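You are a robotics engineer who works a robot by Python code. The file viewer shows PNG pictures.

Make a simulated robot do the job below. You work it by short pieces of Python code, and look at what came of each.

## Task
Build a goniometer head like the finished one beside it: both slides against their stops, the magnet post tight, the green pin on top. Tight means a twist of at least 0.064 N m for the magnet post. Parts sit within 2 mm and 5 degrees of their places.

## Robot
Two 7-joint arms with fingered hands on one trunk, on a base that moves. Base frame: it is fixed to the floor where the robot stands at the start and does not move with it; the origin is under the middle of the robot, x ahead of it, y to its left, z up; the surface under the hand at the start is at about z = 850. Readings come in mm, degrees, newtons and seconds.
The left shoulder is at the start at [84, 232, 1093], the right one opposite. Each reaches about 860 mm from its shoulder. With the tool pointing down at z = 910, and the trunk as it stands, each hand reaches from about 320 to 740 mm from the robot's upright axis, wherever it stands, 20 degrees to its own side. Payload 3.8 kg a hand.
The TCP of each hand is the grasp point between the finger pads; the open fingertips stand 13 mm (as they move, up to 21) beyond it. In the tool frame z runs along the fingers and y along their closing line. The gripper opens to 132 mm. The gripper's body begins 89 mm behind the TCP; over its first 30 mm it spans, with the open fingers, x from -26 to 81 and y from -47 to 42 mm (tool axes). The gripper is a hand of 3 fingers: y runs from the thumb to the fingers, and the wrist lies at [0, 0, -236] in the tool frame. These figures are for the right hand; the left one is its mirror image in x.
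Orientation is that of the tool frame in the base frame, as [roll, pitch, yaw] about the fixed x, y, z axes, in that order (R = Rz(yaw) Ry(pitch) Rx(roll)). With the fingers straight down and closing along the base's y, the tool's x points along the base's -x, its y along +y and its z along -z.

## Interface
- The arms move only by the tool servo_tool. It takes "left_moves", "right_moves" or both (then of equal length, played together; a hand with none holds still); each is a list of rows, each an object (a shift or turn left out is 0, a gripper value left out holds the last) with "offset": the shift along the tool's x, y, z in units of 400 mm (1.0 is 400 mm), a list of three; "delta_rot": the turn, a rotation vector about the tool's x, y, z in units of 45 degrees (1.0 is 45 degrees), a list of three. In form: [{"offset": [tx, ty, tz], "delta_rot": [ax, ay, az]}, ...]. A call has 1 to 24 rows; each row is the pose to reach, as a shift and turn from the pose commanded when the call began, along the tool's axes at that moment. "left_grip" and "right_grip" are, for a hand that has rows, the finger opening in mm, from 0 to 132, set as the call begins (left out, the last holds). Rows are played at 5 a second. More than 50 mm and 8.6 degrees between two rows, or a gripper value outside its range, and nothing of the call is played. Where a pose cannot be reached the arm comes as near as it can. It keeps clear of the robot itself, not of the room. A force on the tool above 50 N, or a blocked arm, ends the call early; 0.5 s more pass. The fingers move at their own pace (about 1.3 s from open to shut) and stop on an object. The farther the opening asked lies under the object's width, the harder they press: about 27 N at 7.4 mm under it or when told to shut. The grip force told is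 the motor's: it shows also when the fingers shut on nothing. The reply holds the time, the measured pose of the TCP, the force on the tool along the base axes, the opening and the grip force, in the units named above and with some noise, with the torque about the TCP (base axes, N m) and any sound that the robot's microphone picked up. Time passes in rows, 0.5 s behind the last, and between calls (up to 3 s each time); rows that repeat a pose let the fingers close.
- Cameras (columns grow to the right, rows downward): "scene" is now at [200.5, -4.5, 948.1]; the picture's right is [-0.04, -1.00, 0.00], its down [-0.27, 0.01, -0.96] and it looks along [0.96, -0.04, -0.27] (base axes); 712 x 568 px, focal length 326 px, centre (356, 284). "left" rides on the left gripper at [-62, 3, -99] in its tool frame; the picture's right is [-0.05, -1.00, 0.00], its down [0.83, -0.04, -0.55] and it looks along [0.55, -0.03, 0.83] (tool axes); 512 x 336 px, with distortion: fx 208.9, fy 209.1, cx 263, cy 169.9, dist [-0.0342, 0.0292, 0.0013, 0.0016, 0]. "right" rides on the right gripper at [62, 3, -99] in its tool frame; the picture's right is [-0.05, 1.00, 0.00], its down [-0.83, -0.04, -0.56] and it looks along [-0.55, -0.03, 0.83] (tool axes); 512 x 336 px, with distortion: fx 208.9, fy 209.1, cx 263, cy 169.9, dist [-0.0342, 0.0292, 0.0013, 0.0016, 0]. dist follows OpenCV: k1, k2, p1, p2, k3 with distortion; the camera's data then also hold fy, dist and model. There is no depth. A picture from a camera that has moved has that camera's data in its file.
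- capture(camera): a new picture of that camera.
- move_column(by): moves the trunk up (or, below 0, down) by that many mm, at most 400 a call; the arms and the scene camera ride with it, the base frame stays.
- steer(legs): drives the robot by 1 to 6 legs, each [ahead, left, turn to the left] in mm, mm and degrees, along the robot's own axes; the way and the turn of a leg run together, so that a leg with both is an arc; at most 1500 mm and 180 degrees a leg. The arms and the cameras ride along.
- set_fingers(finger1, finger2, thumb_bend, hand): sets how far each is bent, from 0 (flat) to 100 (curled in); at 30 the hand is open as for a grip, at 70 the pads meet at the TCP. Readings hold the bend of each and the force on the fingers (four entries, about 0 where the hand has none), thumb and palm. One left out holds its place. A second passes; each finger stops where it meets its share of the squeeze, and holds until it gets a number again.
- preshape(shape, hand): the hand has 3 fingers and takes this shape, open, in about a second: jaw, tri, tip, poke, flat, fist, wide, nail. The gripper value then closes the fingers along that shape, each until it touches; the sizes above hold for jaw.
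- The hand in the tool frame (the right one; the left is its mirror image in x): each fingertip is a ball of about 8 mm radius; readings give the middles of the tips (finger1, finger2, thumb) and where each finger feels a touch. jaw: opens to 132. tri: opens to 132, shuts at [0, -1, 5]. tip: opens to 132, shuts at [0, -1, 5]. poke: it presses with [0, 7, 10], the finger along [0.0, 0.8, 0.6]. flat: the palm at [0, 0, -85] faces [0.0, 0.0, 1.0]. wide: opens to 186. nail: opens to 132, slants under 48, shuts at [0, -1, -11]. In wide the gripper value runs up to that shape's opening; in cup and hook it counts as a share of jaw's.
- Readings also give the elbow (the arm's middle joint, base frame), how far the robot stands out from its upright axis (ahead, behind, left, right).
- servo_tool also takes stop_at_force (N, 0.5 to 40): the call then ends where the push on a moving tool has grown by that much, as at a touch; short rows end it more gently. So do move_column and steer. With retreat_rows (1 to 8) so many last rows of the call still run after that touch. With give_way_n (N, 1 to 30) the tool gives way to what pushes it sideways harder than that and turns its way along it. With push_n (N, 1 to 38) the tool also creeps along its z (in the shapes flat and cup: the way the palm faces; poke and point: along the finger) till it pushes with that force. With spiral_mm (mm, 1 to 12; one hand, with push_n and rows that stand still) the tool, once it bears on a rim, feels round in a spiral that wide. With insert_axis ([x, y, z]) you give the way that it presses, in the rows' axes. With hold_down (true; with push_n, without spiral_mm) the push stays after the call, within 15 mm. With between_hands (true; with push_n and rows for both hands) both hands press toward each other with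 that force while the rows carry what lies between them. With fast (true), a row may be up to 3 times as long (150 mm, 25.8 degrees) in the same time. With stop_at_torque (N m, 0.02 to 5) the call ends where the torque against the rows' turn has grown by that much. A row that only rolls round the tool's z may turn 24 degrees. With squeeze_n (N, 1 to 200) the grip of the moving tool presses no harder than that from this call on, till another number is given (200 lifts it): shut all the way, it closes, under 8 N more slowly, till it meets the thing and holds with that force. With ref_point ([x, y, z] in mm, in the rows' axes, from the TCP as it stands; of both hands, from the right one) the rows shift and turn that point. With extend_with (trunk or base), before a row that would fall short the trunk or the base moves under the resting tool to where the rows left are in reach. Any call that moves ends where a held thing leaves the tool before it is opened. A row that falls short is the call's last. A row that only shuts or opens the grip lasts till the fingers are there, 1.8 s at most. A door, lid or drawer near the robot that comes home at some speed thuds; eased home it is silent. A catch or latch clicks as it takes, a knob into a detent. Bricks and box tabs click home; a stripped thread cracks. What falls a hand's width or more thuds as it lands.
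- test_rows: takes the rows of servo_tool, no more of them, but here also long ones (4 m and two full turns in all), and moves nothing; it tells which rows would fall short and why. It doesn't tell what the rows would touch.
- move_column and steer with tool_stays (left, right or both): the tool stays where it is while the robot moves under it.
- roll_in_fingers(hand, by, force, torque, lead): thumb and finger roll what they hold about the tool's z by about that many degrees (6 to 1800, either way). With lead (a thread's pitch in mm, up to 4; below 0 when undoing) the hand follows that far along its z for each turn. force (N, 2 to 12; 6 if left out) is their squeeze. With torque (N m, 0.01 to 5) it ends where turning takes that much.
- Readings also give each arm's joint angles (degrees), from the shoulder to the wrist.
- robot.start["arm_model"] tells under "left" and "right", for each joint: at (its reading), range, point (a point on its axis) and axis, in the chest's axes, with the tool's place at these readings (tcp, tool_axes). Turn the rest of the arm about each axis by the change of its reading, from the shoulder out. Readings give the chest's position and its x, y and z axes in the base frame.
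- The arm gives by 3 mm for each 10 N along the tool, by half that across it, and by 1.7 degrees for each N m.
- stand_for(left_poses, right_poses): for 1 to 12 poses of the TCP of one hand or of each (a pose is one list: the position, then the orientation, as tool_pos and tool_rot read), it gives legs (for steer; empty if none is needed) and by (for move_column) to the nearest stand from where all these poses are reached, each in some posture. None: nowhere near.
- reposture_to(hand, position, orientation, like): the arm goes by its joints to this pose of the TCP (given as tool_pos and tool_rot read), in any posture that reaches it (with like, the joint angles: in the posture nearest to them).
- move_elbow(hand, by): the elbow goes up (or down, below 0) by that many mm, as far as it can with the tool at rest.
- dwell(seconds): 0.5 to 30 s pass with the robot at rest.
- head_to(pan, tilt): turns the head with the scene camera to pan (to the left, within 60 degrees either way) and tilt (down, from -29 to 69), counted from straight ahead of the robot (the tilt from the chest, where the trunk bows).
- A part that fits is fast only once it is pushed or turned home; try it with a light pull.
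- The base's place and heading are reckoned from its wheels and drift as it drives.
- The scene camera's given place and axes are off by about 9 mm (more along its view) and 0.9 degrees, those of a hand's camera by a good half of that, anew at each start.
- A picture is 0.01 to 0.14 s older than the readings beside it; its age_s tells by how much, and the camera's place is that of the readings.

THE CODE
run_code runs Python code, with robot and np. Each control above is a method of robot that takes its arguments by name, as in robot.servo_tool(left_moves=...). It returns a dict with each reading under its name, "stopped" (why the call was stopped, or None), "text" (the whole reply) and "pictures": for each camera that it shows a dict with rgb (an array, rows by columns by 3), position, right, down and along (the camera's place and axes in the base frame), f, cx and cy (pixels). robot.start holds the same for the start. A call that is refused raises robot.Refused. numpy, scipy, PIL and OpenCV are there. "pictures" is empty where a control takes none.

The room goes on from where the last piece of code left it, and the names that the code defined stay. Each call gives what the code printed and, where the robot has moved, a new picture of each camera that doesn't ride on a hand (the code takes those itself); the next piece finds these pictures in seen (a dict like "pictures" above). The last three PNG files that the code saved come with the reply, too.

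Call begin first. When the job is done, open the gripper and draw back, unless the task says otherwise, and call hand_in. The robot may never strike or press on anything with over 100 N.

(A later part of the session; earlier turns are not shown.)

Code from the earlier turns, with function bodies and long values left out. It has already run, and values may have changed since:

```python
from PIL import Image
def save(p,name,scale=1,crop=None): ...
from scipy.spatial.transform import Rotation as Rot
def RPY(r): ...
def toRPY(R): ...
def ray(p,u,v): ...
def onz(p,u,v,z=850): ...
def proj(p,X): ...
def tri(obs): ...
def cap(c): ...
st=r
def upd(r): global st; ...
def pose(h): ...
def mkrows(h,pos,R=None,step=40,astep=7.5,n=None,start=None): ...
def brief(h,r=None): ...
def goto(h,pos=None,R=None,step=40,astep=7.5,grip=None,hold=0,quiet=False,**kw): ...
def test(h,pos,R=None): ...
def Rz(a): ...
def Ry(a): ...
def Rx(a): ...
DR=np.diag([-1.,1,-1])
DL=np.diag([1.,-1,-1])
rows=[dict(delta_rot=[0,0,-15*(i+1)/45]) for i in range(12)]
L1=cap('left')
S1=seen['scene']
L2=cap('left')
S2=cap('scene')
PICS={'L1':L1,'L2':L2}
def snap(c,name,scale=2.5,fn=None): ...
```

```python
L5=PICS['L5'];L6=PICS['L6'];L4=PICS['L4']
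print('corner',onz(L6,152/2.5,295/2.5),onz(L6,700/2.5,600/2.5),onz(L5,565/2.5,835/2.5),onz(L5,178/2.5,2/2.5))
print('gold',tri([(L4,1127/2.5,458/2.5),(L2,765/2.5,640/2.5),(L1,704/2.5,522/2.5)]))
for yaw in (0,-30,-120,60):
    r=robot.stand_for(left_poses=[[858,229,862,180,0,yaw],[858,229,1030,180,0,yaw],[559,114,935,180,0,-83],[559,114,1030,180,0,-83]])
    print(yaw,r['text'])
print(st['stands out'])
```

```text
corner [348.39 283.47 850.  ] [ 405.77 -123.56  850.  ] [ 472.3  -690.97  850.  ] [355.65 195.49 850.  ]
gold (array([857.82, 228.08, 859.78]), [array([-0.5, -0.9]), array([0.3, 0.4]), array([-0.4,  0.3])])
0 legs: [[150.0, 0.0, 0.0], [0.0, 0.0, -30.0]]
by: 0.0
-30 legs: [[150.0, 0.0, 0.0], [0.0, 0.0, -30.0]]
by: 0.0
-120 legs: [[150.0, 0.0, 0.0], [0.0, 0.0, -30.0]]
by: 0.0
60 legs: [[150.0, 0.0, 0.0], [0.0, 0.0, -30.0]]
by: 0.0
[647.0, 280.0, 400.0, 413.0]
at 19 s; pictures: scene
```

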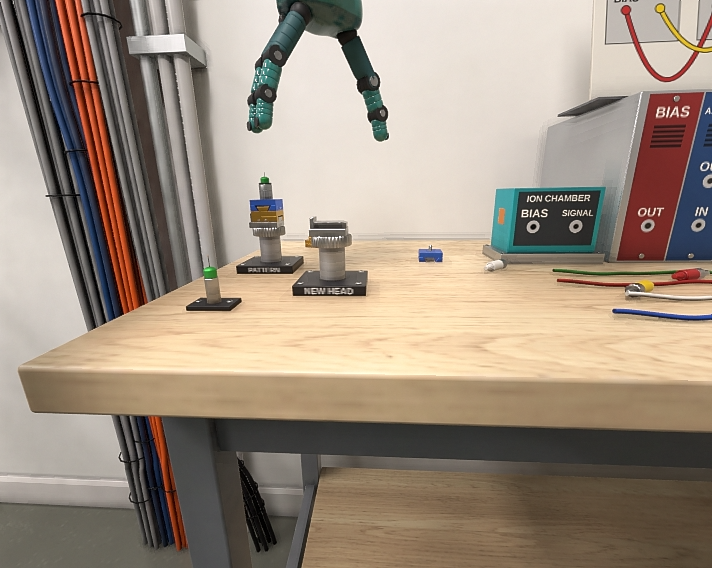

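```python
def lookpose(h,target,yaw,tilt,dist):
    # yaw: horizontal viewing direction; tilt: tool tilt from vertical toward viewing direction; dist: camera distance
    R=Rz(yaw)@Ry(-tilt)@(DL if h=='left' else DR)
    c=np.array([-62,3,-99.]) if h=='left' else np.array([62,3,-99.])
    a=np.array([.555,-.03,.831]) if h=='left' else np.array([-.555,-.03,.831])
    return np.array(target)-R@(a*dist)-R@c,R
NH=np.array([559,114,920.])
p,R=lookpose('left',NH,-173,0,200); print(p); goto('left',[p[0],p[1],1030],R,hold=4); snap('left','L7',fn='a.png')
goto('left',[545,110,1040],Rz(-90)@DL)
goto('left',[530,110,1030],Rz(0)@DL)
p,R=lookpose('left',NH,7,30,175); print(p); test('left',p,R)
```

```text
[607.27 122.95 987.2 ]
left pos [607.0, 122.4, 1030.8] rot [179.8, 0.3, -172.8] F [-0.5, 0.0, 0.1] T [0.01, 0.0, 0.01] open 131.9 gf 0.1 stop None t 20.7
left pos [544.3, 111.0, 1039.2] rot [-180.0, 0.0, -89.9] F [0.1, -0.2, -0.2] T [0.01, -0.01, 0.0] open 131.9 gf 0.0 stop None t 23.5
left pos [530.1, 107.4, 1031.3] rot [179.9, 0.0, -0.1] F [-0.3, -0.3, -0.1] T [-0.03, -0.04, -0.03] open 131.9 gf 0.1 stop None t 26.4
[506.04 105.23 942.64]
left hand would fall short: row 10, 11, 12 (row 10: joint 1, 7 at its end (1 is at the shoulder); short by 8.0 mm and 3.0 degrees; another posture of the arm reaches the last pose; with extend_with the robot looks for a place from which the rows are in reach)
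left fingertips at the last pose, as now bent (base frame): [[507.0, 32.0, 931.0], [528.0, 34.0, 943.0], [499.0, 181.0, 938.0]]
at 26 s; pictures: scene, a.png
```

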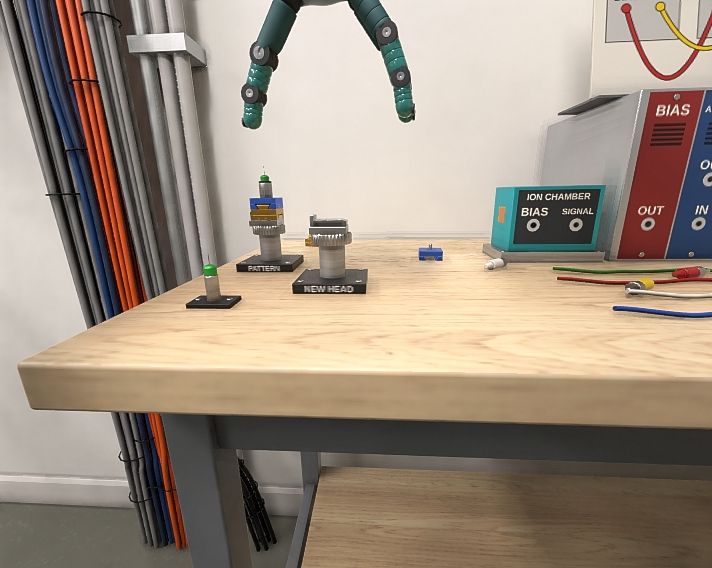

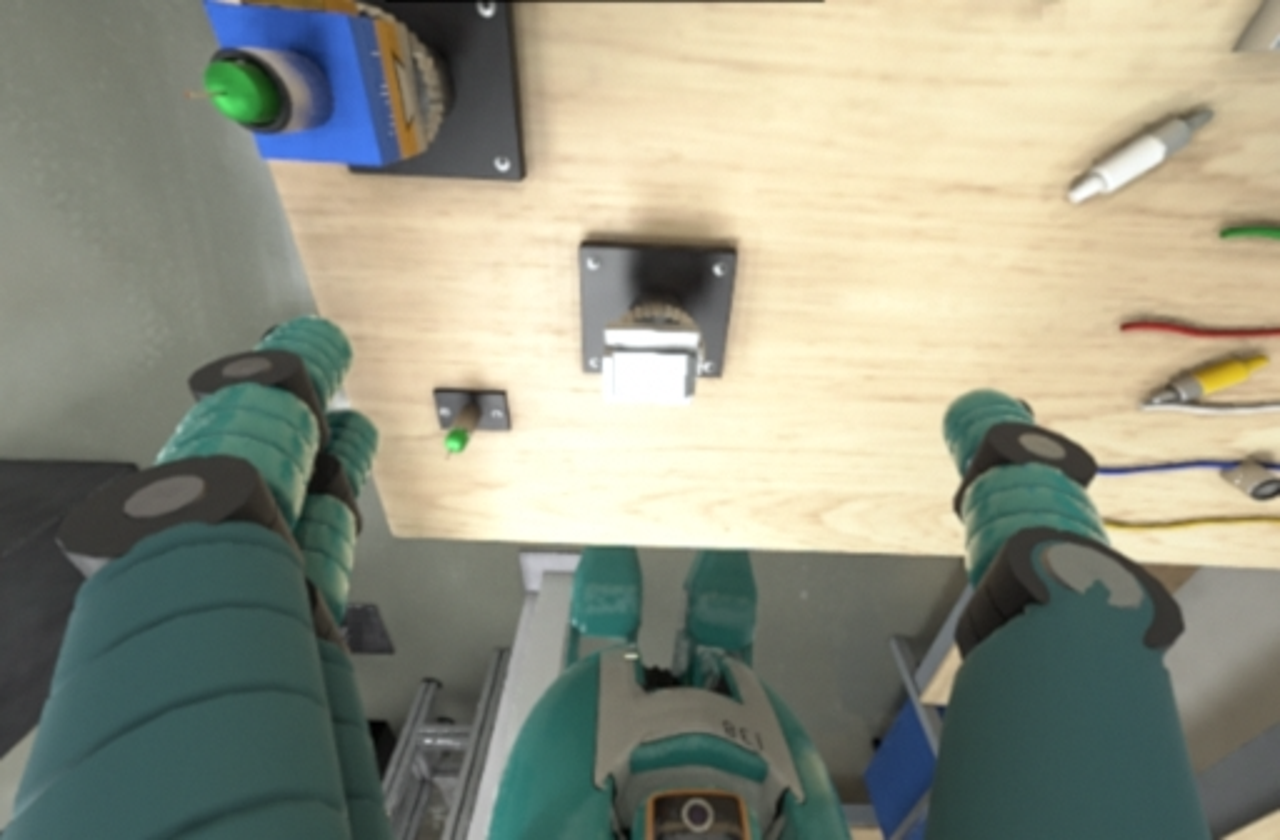

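```python
for yaw,tilt,d in [(-10,20,220),(0,15,220),(-83,25,240),(-45,25,230),(-30,-15,200)]:
    p,R=lookpose('left',NH,yaw,tilt,d); print(yaw,tilt,p); test('left',p,R)
```

```text
-10 20 [474.52 125.24 978.21]
every row is in reach
left fingertips at the last pose, as now bent (base frame): [[452.0, 55.0, 968.0], [475.0, 51.0, 977.0], [489.0, 200.0, 974.0]]
0 15 [479.25 110.4  985.41]
every row is in reach
left fingertips at the last pose, as now bent (base frame): [[469.0, 37.0, 977.0], [492.0, 37.0, 983.0], [481.0, 186.0, 981.0]]
-83 25 [541.79 219.67 980.94]
every row is in reach
left fingertips at the last pose, as now bent (base frame): [[468.0, 220.0, 971.0], [470.0, 199.0, 981.0], [617.0, 228.0, 976.0]]
-45 25 [486.64 180.85 975.75]
every row is in reach
left fingertips at the last pose, as now bent (base frame): [[428.0, 136.0, 965.0], [444.0, 120.0, 975.0], [541.0, 234.0, 971.0]]
-30 -15 [531.57 126.37 997.59]
every row is in reach
left fingertips at the last pose, as now bent (base frame): [[484.0, 70.0, 995.0], [504.0, 58.0, 989.0], [568.0, 193.0, 993.0]]
at 26 s; pictures: scene
```

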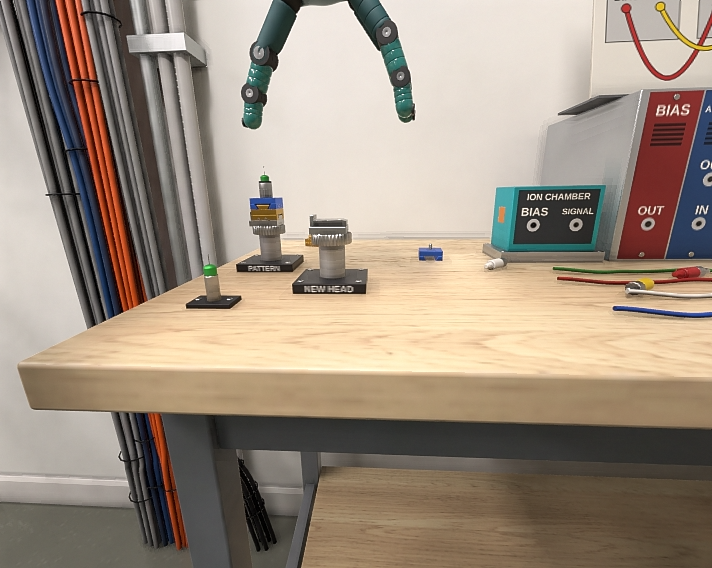

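```python
p,R=lookpose('left',NH,-10,20,220); goto('left',p,R,hold=4); snap('left','L8',fn='a.png')
p,R=lookpose('left',NH,-45,25,230); goto('left',p,R,hold=4); snap('left','L9',fn='b.png')
p,R=lookpose('left',NH,-30,-15,170); print(p); goto('left',p+[-8,-15,5],R,hold=4); snap('left','L10',fn='c.png')
```

```text
left pos [473.8, 126.7, 977.1] rot [179.9, -20.0, -9.8] F [0.2, -0.6, 0.4] T [-0.02, 0.02, -0.01] open 131.9 gf 0.1 stop None t 27.9
left pos [487.0, 179.9, 975.0] rot [179.8, -24.8, -45.1] F [-0.6, -0.1, 0.7] T [-0.01, 0.0, -0.04] open 131.9 gf 0.1 stop None t 29.8
[540.36 122.34 969.2 ]
left pos [533.7, 105.7, 977.3] rot [-179.8, 15.0, -30.1] F [-0.5, -0.8, -0.3] T [0.0, 0.0, 0.02] open 131.9 gf 0.1 stop None t 32.0
at 32 s; pictures: scene, a.png, b.png, c.png
```

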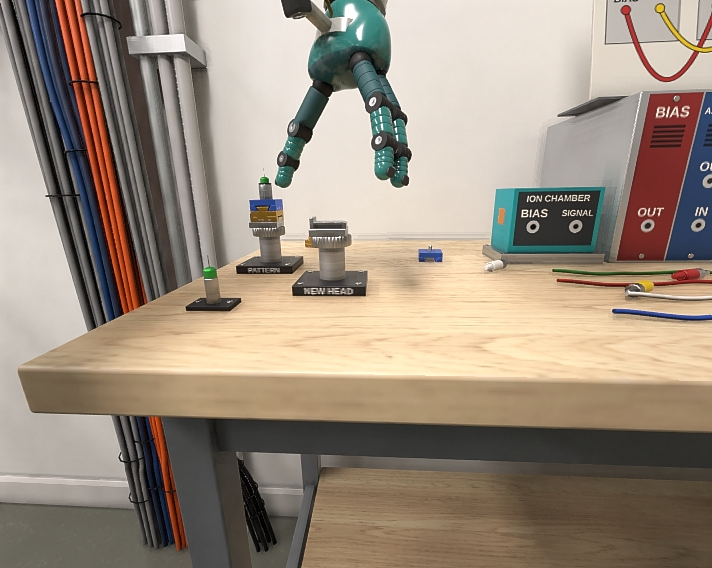

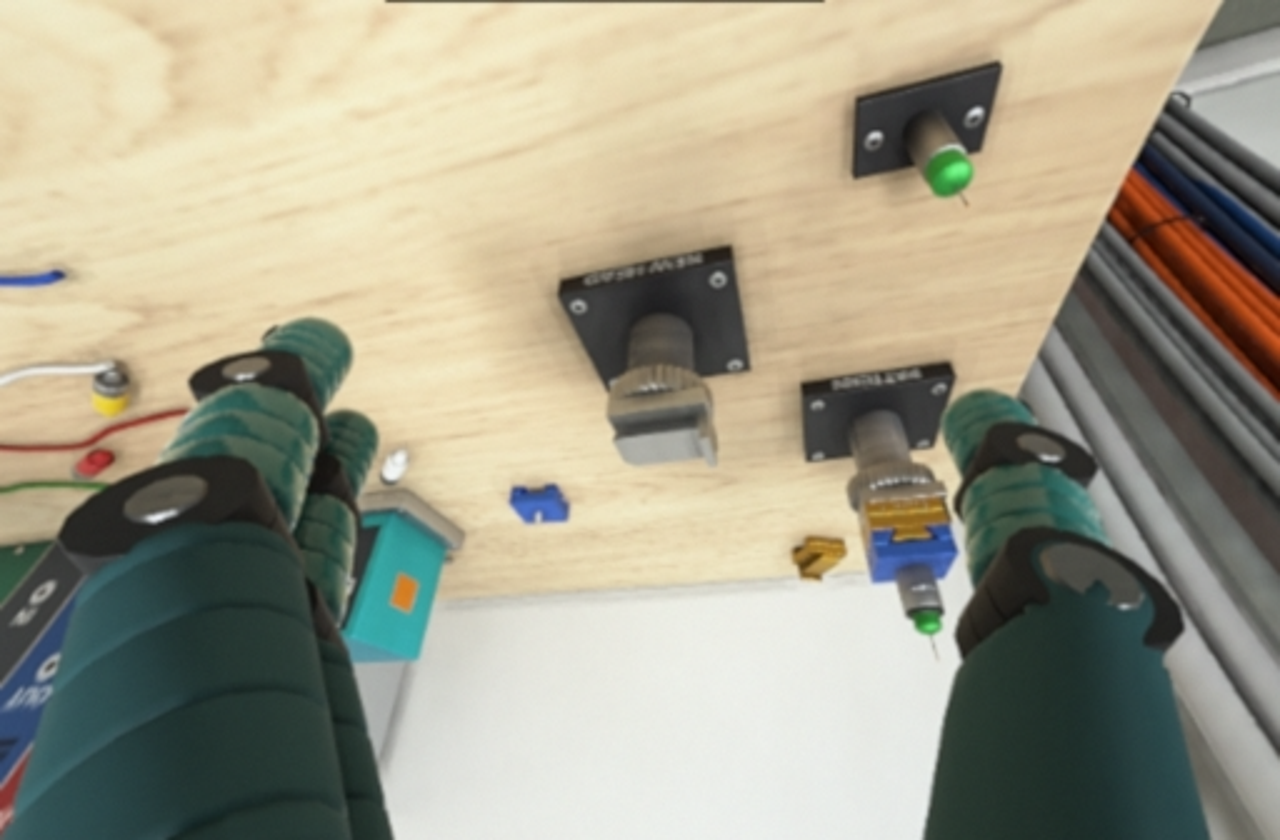

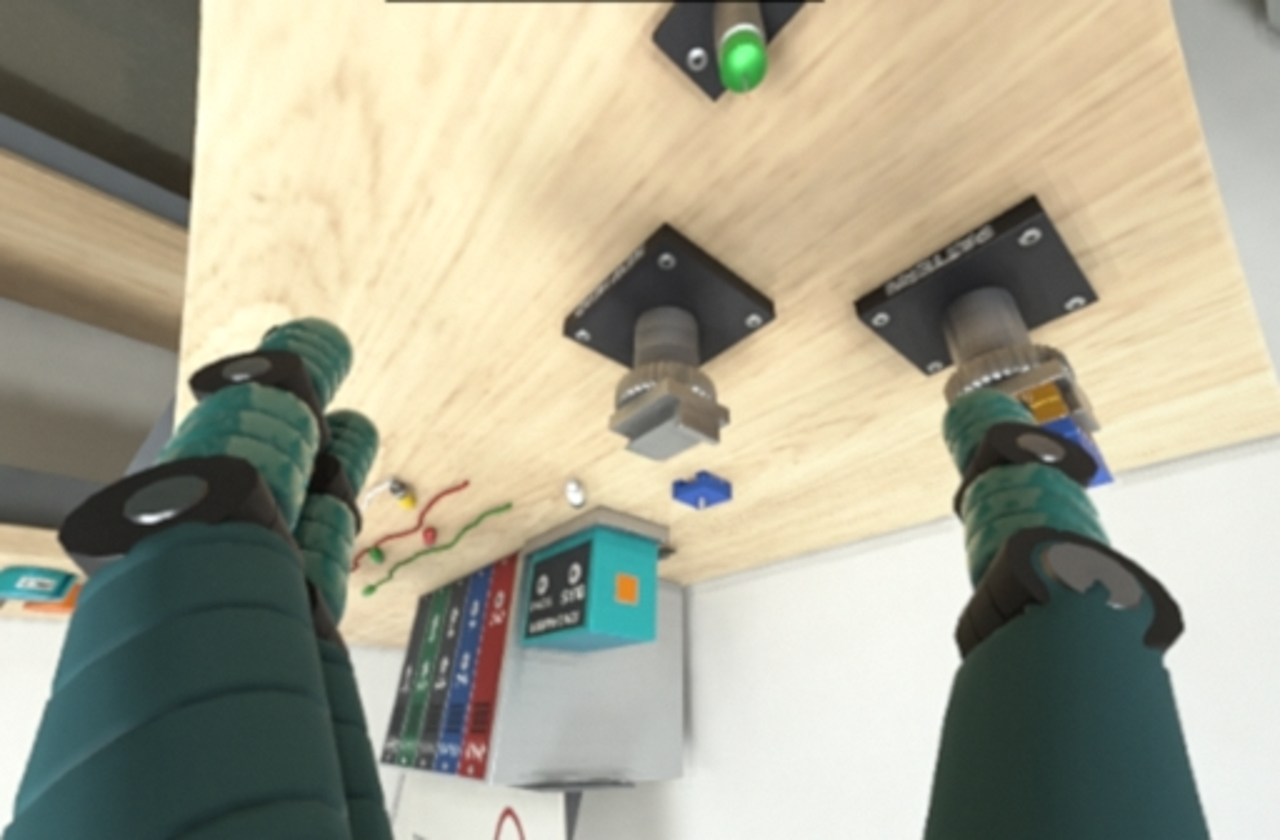

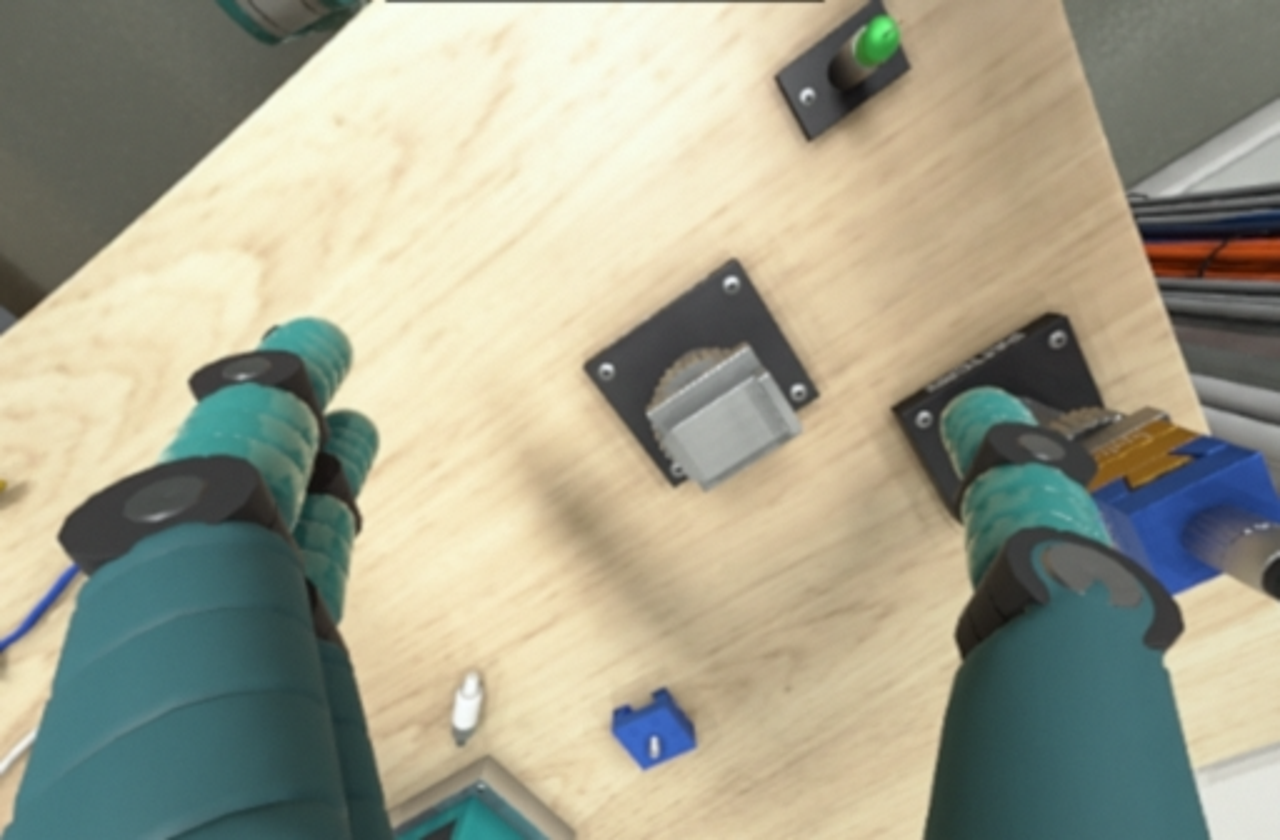

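```python
from scipy.optimize import least_squares
OBS={
'L1':dict(NS1=(498,104),NS2=(612,94),NS3=(622,201),PS1=(692,265),PS2=(790,257),PS4=(695,343)),
'L2':dict(NS1=(562,212),NS2=(706,200),NS3=(708,319),NS4=(580,328),PS1=(785,389),PS2=(903,381),PS4=(778,469),HS1=(856,75)),
'L4':dict(NS1=(602,234),NS2=(693,118),NS3=(781,207),PS1=(909,201),PS2=(1044,73),PS4=(974,277)),
'L5':dict(NS2=(592,170),NS3=(716,159),NS4=(717,296),NS1=(610,301),PS1=(823,38),PS4=(966,24),HS1=(469,9)),
'L6':dict(NS3=(620,172),NS2=(551,264),NS4=(721,262),HS2=(343,202),HS1=(404,245)),
'L7':dict(NS3=(593,263),NS4=(719,269),NS2=(594,362),NS1=(708,367),PS1=(502,163),HS2=(445,411),HS1=(497,413)),
'L8':dict(NS1=(578,305),NS2=(718,279),NS3=(735,365),PS1=(818,405),PS2=(940,388),PS3=(924,443),PS4=(817,456),HS1=(874,140),HS2=(975,117)),
'L9':dict(NS2=(667,260),NS1=(583,335),NS3=(754,320),PS1=(881,319),PS2=(1030,237),PS3=(1075,303),PS4=(935,367),HS1=(697,58)),
'L10':dict(NS1=(606,371),NS2=(732,283),NS3=(798,391),PS1=(924,418),PS2=(1058,339),HS1=(807,96))}
OBS={k:{n:(u/2.5,v/2.5) for n,(u,v) in d.items()} for k,d in OBS.items()}
PICS['L1']['cam']='left';PICS['L2']['cam']='left'
CAL={'left':np.zeros(6),'right':np.zeros(6),'scene':np.zeros(6)}
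def corr(p,d=None):
    if d is None: d=CAL[p['cam']]
    M=np.stack([p['right'],p['down'],p['along']],1)
    U,_,Vt=np.linalg.svd(M);M=U@Vt
    q=dict(p); q['position']=p['position']+M@d[:3]
    M2=M@Rot.from_rotvec(d[3:6],degrees=True).as_matrix()
    q['right'],q['down'],q['along']=M2.T
    return q
def bundle(OBS,cams,fixed={},verbose=True):
    names=sorted({n for d in OBS.values() for n in d if n not in fixed})
    names=[n for n in names if sum(n in d for d in OBS.values())>=2]
    X0=[tri([(corr(PICS[k]),*d[n]) for k,d in OBS.items() if n in d])[0] for n in names]
    def res(x,lab=False):
        cal=dict(CAL); 
        for i,c in enumerate(cams): cal[c]=x[6*i:6*i+6]
        P=dict(fixed); P.update(zip(names,x[6*len(cams):].reshape(-1,3)))
        out=[];per={}
        for k,d in OBS.items():
            q=corr(PICS[k],cal[PICS[k]['cam']]); ns=[n for n in d if n in P]
            e=proj(q,np.array([P[n] for n in ns]))-np.array([d[n] for n in ns]); out+=list(e.ravel()); per[k]=e
        for c in cams: out+=list(cal[c][:3]/6*.4)+list(cal[c][3:]/.7*.4)
        return (cal,P,per) if lab else np.array(out)
    s=least_squares(res,np.concatenate([CAL[c] for c in cams]+X0),loss='soft_l1',f_scale=.7)
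    cal,P,per=res(s.x,True)
    if verbose:
        sd=np.sqrt(np.diag(np.linalg.inv(s.jac.T@s.jac)))*.4
        for i,c in enumerate(cams): print(c,cal[c],'+-',sd[6*i:6*i+6])
        for k,e in per.items(): print(k,'mean',e.mean(0),'rms',np.sqrt((e**2).mean()).round(2))
        for n in names: print(n,P[n])
    return cal,P
cal,P=bundle(OBS,['left']); CAL.update(cal)
```

```text
left [-3.24 -3.01 -0.16 -0.8   0.77 -0.04] +- [0.82 0.7  0.86 0.15 0.19 0.14]
L1 mean [-0.23  0.24] rms 0.28
L2 mean [0.9  0.19] rms 0.69
L4 mean [ 0.17 -0.32] rms 0.32
L5 mean [-0.02 -0.46] rms 0.43
L6 mean [-0.01  1.3 ] rms 0.97
L7 mean [ 0.39 -0.38] rms 0.54
L8 mean [-0.19  0.24] rms 0.31
L9 mean [-0.27 -0.16] rms 0.27
L10 mean [-0.44  0.11] rms 0.39
HS1 [478.   200.11 858.4 ]
HS2 [474.   233.05 857.47]
NS1 [536.68  80.36 865.68]
NS2 [528.24 144.21 865.43]
NS3 [584.26 151.64 865.52]
NS4 [592.75  87.13 866.08]
PS1 [622.07 198.24 866.22]
PS2 [613.71 262.11 865.87]
PS3 [666.78 269.58 867.41]
PS4 [678.66 205.57 865.41]
at 32 s; pictures: none, as the robot has not moved
```

```python
from PIL import ImageDraw
def crop(p,X=None,half=30,scale=10,uv=None,segs=None,gamma=1,grid=True,flip=False):
    q=corr(p)
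    if uv is None: uv=proj(q,X)[0]
    u0,v0=int(round(uv[0]))-half,int(round(uv[1]))-half
    im=Image.fromarray((255*(p['rgb']/255.)**gamma).astype(np.uint8)).crop((u0,v0,u0+2*half,v0+2*half)).resize((2*half*scale,2*half*scale),Image.LANCZOS)
    d=ImageDraw.Draw(im)
    if segs:
        for s in segs:
            col=s[2] if len(s)>2 else 'red'
            a=(proj(q,np.array([s[0],s[1]]))-[u0,v0])*scale
            d.line([tuple(a[0]),tuple(a[1])],fill=col,width=1)
    if grid:
        for u in range((u0//10+1)*10,u0+2*half,10):
            d.line([((u-u0)*scale,0),((u-u0)*scale,8)],fill='red'); d.text(((u-u0)*scale+2,8),str(u),fill='red')
        for v in range((v0//10+1)*10,v0+2*half,10):
            d.line([(0,(v-v0)*scale),(8,(v-v0)*scale)],fill='red'); d.text((10,(v-v0)*scale-4),str(v),fill='red')
    return im
def mont(ims,fn,cols=3):
    w=max(i.width for i in ims);h=max(i.height for i in ims);rows=(len(ims)+cols-1)//cols
    M=Image.new('RGB',(w*min(cols,len(ims)),h*rows))
    for k,i in enumerate(ims): M.paste(i,((k%cols)*w,(k//cols)*h))
    M.save(fn)
HC=np.array([560.5,115.8,0]);HY=7.54
mont([crop(PICS[k],HC+[0,0,920],half=36,scale=7) for k in ['L3','L5','L8','L9','L10','L4']],'a.png')
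PC=np.array([646.1,233.8,0])
mont([crop(PICS[k],PC+[0,0,945],half=50,scale=5) for k in ['L3','L4','L7','L8']],'b.png',2)
```

```text
at 32 s; pictures: a.png, b.png
```

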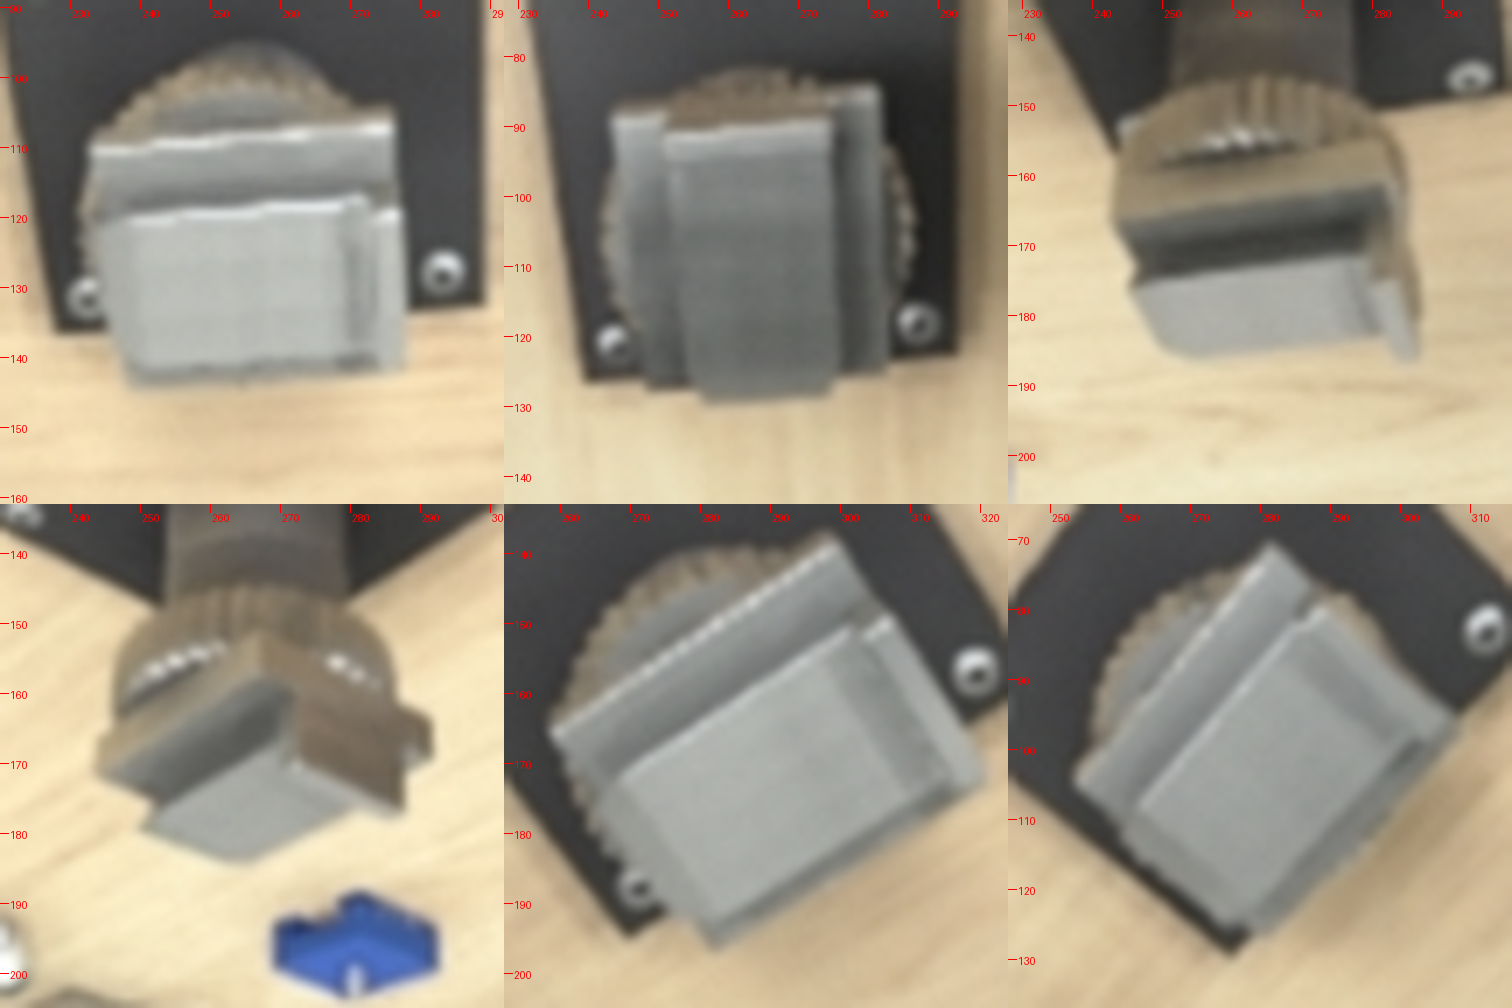

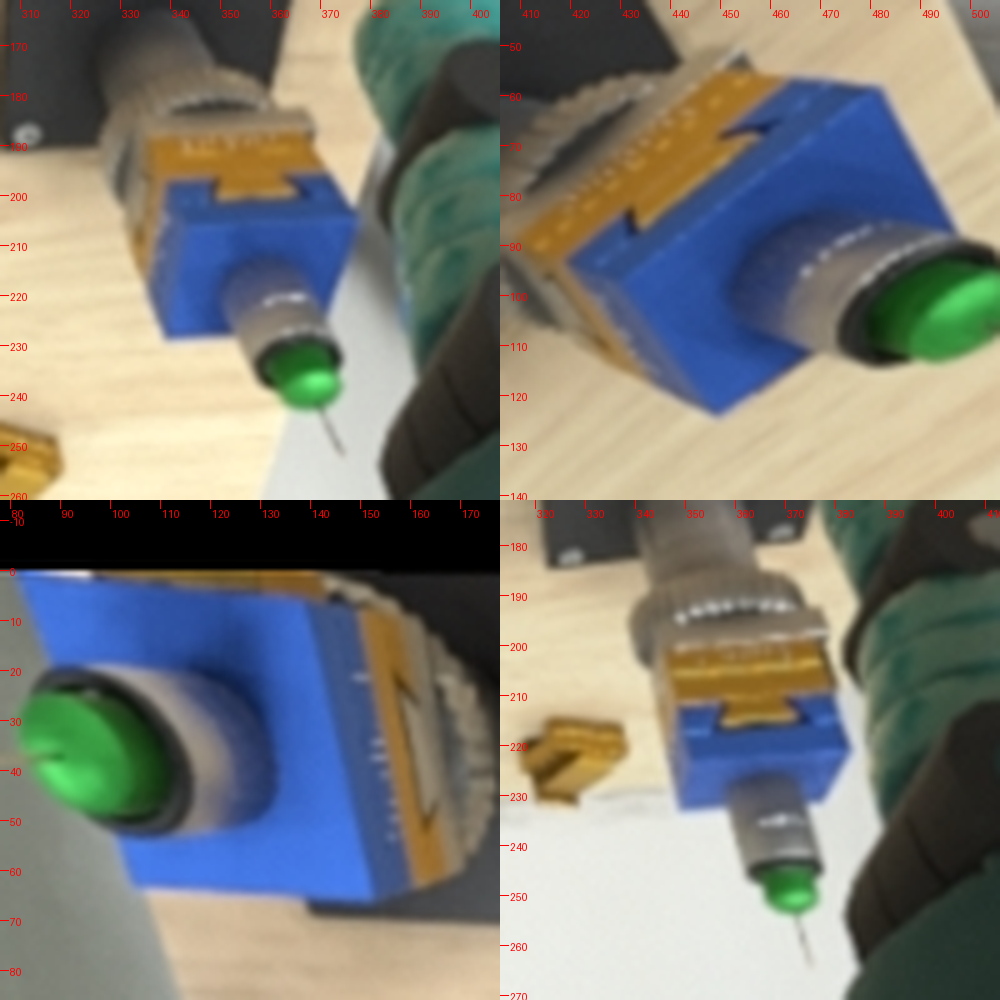

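```python
def refine(p,obs,P,st_=1.0,sr=.2):
    q=corr(p); ns=[n for n in obs if n in P]
    f=lambda d: np.r_[(proj(corr(q,d),np.array([P[n] for n in ns]))-np.array([obs[n] for n in ns])).ravel()/.35,d[:3]/st_,d[3:]/sr]
    s=least_squares(f,np.zeros(6)); q=corr(q,s.x); q['cam']='none'; return q
CAL['none']=np.zeros(6)
OBS['L3']=None; del OBS['L3']
Q={k:refine(PICS[k],OBS[k],P) for k in OBS}
Q['L3']=refine(PICS['L3'],dict(NS3=(283.2,128),NS4=(232.2,131.4)),P)
def toH(X): return Rz(-HY)@(np.array(X)-HC)
def frH(x): return Rz(HY)@np.array(x,float)+HC
pts=dict(C1=dict(L3=(233,110.5),L5=(248.4,127.9),L10=(258.6,165.6),L4=(253.7,104.7),L9=(243.7,171.7),L8=(243.3,166.7)),
C2=dict(L3=(276,107.5),L5=(243.6,88.9),L10=(299.4,138.9),L4=(281.7,71),L9=(267.9,158.1),L8=(282.3,161.4)),
C3=dict(L5=(281.7,85.6),L9=(291.7,167.4)),C4=dict(L5=(282.7,125.4),L10=(282.6,196.4),L3=(238,144.3)),
T1=dict(L3=(238.5,120.5),L10=(268.3,172.1),L4=(262.3,108),L8=(246.6,176)),
T2=dict(L3=(272,117.5),L10=(301.9,150.4),L4=(285.4,81.9),L8=(279.4,171.1)),
S2=dict(L3=(277.3,119),L10=(307.1,149.1),L5=(251.1,91.4),L9=(272.1,170.3),L8=(283.7,175)),
S3=dict(L3=(278,142),L10=(320.6,170.7),L5=(274.9,89.4),L9=(287.7,177.4),L8=(286.7,186.3)))
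for n,d in pts.items():
    X,e=tri([(Q[k],*uv) for k,uv in d.items()]); print(n,toH(X),np.abs(e).max())
# pattern
def toP(X): return Rz(-HY)@(np.array(X)-PC)
pp=dict(B1=dict(L3=(340.5,206),L4=(431,99),L7=(153,66),L8=(348,223.5)),B2=dict(L3=(377.5,203.5),L4=(482,58.5),L8=(383,220),L7=(105,63)),B4=dict(L3=(339.5,228.5),L4=(449.5,124),L7=(139.5,6.5),L8=(349,232.8)),
 Bb1=dict(L3=(339,197.5),L4=(419,93),L8=(347.5,213),L7=(161,64.5)),needle=dict(L3=(374.8,252),L8=(375.3,264)))
for n,d in pp.items():
    X,e=tri([(Q[k],*uv) for k,uv in d.items()]); print(n,toP(X),np.abs(e).max())
```

```text
C1 [-17.65 -17.84 923.27] 0.6
C2 [-17.72  21.73 924.18] 0.7
C3 [ 18.11  21.26 920.32] 0.0
C4 [ 17.95 -17.99 922.7 ] 0.6
T1 [-11.   -13.83 931.1 ] 1.5
T2 [-10.41  17.62 929.63] 0.8
S2 [-10.77  21.59 935.28] 0.6
S3 [ 10.86  21.55 935.25] 1.0
B1 [-17.31 -19.93 953.77] 2.4
B2 [-17.35  18.04 952.51] 0.7
B4 [ 18.07 -17.59 953.18] 0.7
Bb1 [-18.31 -18.9  940.31] 0.6
needle [  1.67   0.52 996.01] 0.3
at 32 s; pictures: none, as the robot has not moved
```

```python
goto('left',[500,150,1070],Rz(-30)@DL)
goto('left',[430,380,1100],Rz(-10)@DL)
for yaw,tilt,d in [(7,0,200),(50,0,200),(97,0,200),(97,30,180),(97,45,160),(140,0,200),(50,-15,200)]:
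    p,R=lookpose('right',NH,yaw,tilt,d); print(yaw,tilt,p); test('right',p,R)
```

```text
left pos [499.5, 152.6, 1067.8] rot [179.9, -0.2, -29.9] F [1.0, 0.4, 0.2] T [0.02, 0.0, 0.0] open 131.9 gf 0.1 stop None t 33.0
left pos [429.9, 379.8, 1101.4] rot [179.8, -0.3, -10.1] F [-0.4, 0.2, 0.3] T [0.03, 0.04, -0.02] open 131.9 gf 0.0 stop None t 34.7
7 0 [510.   111.01 987.2 ]
every row is in reach
right fingertips at the last pose, as now bent (base frame): [[489.0, 183.0, 982.0], [513.0, 186.0, 982.0], [520.0, 37.0, 983.0]]
50 0 [525.21  78.39 987.2 ]
every row is in reach
right fingertips at the last pose, as now bent (base frame): [[461.0, 117.0, 982.0], [477.0, 135.0, 982.0], [583.0, 31.0, 983.0]]
97 0 [561.99  65.   987.2 ]
every row is in reach
right fingertips at the last pose, as now bent (base frame): [[490.0, 44.0, 982.0], [488.0, 68.0, 982.0], [637.0, 75.0, 983.0]]
97 30 [563.7   56.03 944.85]
every row is in reach
right fingertips at the last pose, as now bent (base frame): [[492.0, 39.0, 934.0], [489.0, 60.0, 946.0], [638.0, 68.0, 941.0]]
97 45 [562.45  71.14 925.06]
every row is in reach
right fingertips at the last pose, as now bent (base frame): [[490.0, 58.0, 913.0], [488.0, 74.0, 930.0], [637.0, 84.0, 922.0]]
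140 0 [594.61  80.21 987.2 ]
every row is in reach
right fingertips at the last pose, as now bent (base frame): [[557.0, 16.0, 982.0], [538.0, 32.0, 982.0], [643.0, 138.0, 983.0]]
50 -15 [537.46  92.99 997.59]
right hand would fall short: row 12 (row 12: joint 6 at its end (1 is at the shoulder); short by 9.0 mm and 2.0 degrees; no clear posture reaches the last pose from here; it does with the base 100.0 mm ahead and 0.0 to the left; it does with the tool turned by [12.0, -10.0, 0.0] degrees about the base axes; with extend_with the robot looks for a place from which the rows are in reach)
right fingertips at the last pose, as now bent (base frame): [[473.0, 131.0, 996.0], [488.0, 149.0, 989.0], [595.0, 44.0, 993.0]]
at 35 s; pictures: scene
```

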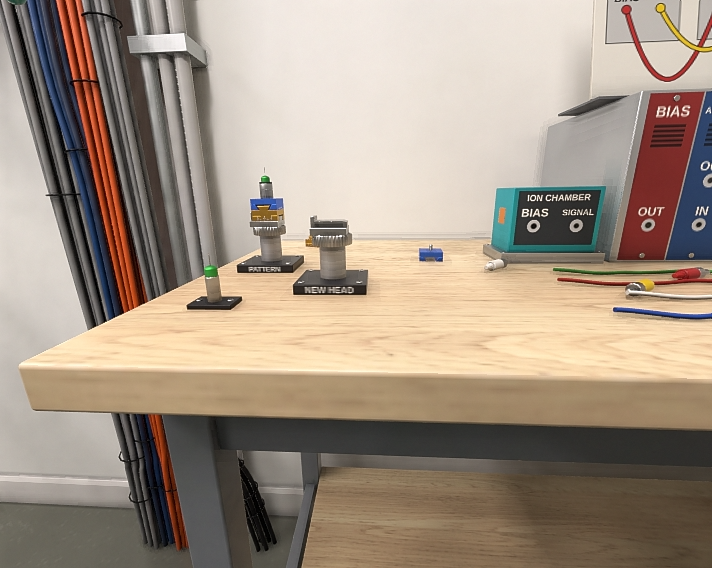

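```python
def settle(h,pos,R,n=2,**kw):
    goto(h,pos,R,hold=3,quiet=True,**kw)
    for i in range(n-1): goto(h,pos,R,hold=3,quiet=True)
    brief(h)
p,R=lookpose('right',NH,7,0,200)
goto('right',p+[0,-30,50],R)
goto('right',p,R,hold=6); snap('right','R1')
p,R=lookpose('right',NH,50,0,200);goto('right',p,R,hold=6); snap('right','R2')
p,R=lookpose('right',NH,97,0,200);goto('right',p,R,hold=6); snap('right','R3')
p,R=lookpose('right',NH,140,0,220);goto('right',p+[0,-10,0],R,hold=6); snap('right','R4')
p,R=lookpose('right',NH,97,30,190);goto('right',p+[0,0,20],R);goto('right',p,R,hold=6); snap('right','R5')
p,R=lookpose('right',NH,97,50,150);print(p);goto('right',p,R,hold=6); snap('right','R6')
mont([Image.fromarray(PICS[k]['rgb']).resize((768,504),Image.LANCZOS) for k in ['R1','R2','R3','R4','R5','R6']],'a.png',2)
save(PICS['R6'],'b.png',2.5)
```

```text
right pos [512.9, 81.9, 1034.3] rot [-179.9, -0.2, -172.9] F [-0.3, -0.4, 0.4] T [0.01, -0.05, 0.03] open 132.1 gf 0.1 stop None t 36.4
right pos [510.2, 113.4, 986.7] rot [180.0, -0.1, -172.9] F [-0.8, 0.3, 0.4] T [-0.01, -0.02, 0.0] open 132.1 gf 0.1 stop None t 38.0
right pos [523.6, 75.1, 989.7] rot [-179.7, 0.3, -130.3] F [-0.8, 0.5, -0.1] T [-0.01, -0.01, 0.01] open 132.1 gf 0.0 stop None t 40.5
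right pos [561.3, 64.6, 987.9] rot [179.8, 0.5, -83.0] F [0.2, -0.1, -0.3] T [0.03, -0.01, -0.03] open 132.1 gf 0.1 stop None t 43.2
right pos [602.2, 63.8, 1005.3] rot [179.9, -0.4, -39.9] F [0.1, -0.8, 0.6] T [0.01, -0.01, 0.0] open 132.1 gf 0.1 stop None t 45.7
right pos [565.4, 49.0, 968.4] rot [179.7, 30.1, -83.3] F [-0.2, 0.5, 0.2] T [-0.01, -0.03, -0.05] open 132.1 gf 0.1 stop None t 47.6
right pos [565.0, 46.0, 947.4] rot [-179.8, 30.1, -82.9] F [-0.9, -0.6, -0.3] T [0.0, 0.0, 0.02] open 132.1 gf 0.1 stop None t 49.1
[561.57  80.76 920.21]
right pos [561.7, 80.2, 922.1] rot [179.8, 49.6, -83.0] F [-0.5, -0.3, -0.1] T [-0.02, 0.02, 0.02] open 132.1 gf 0.0 stop None t 51.0
at 51 s; pictures: scene, a.png, b.png
```

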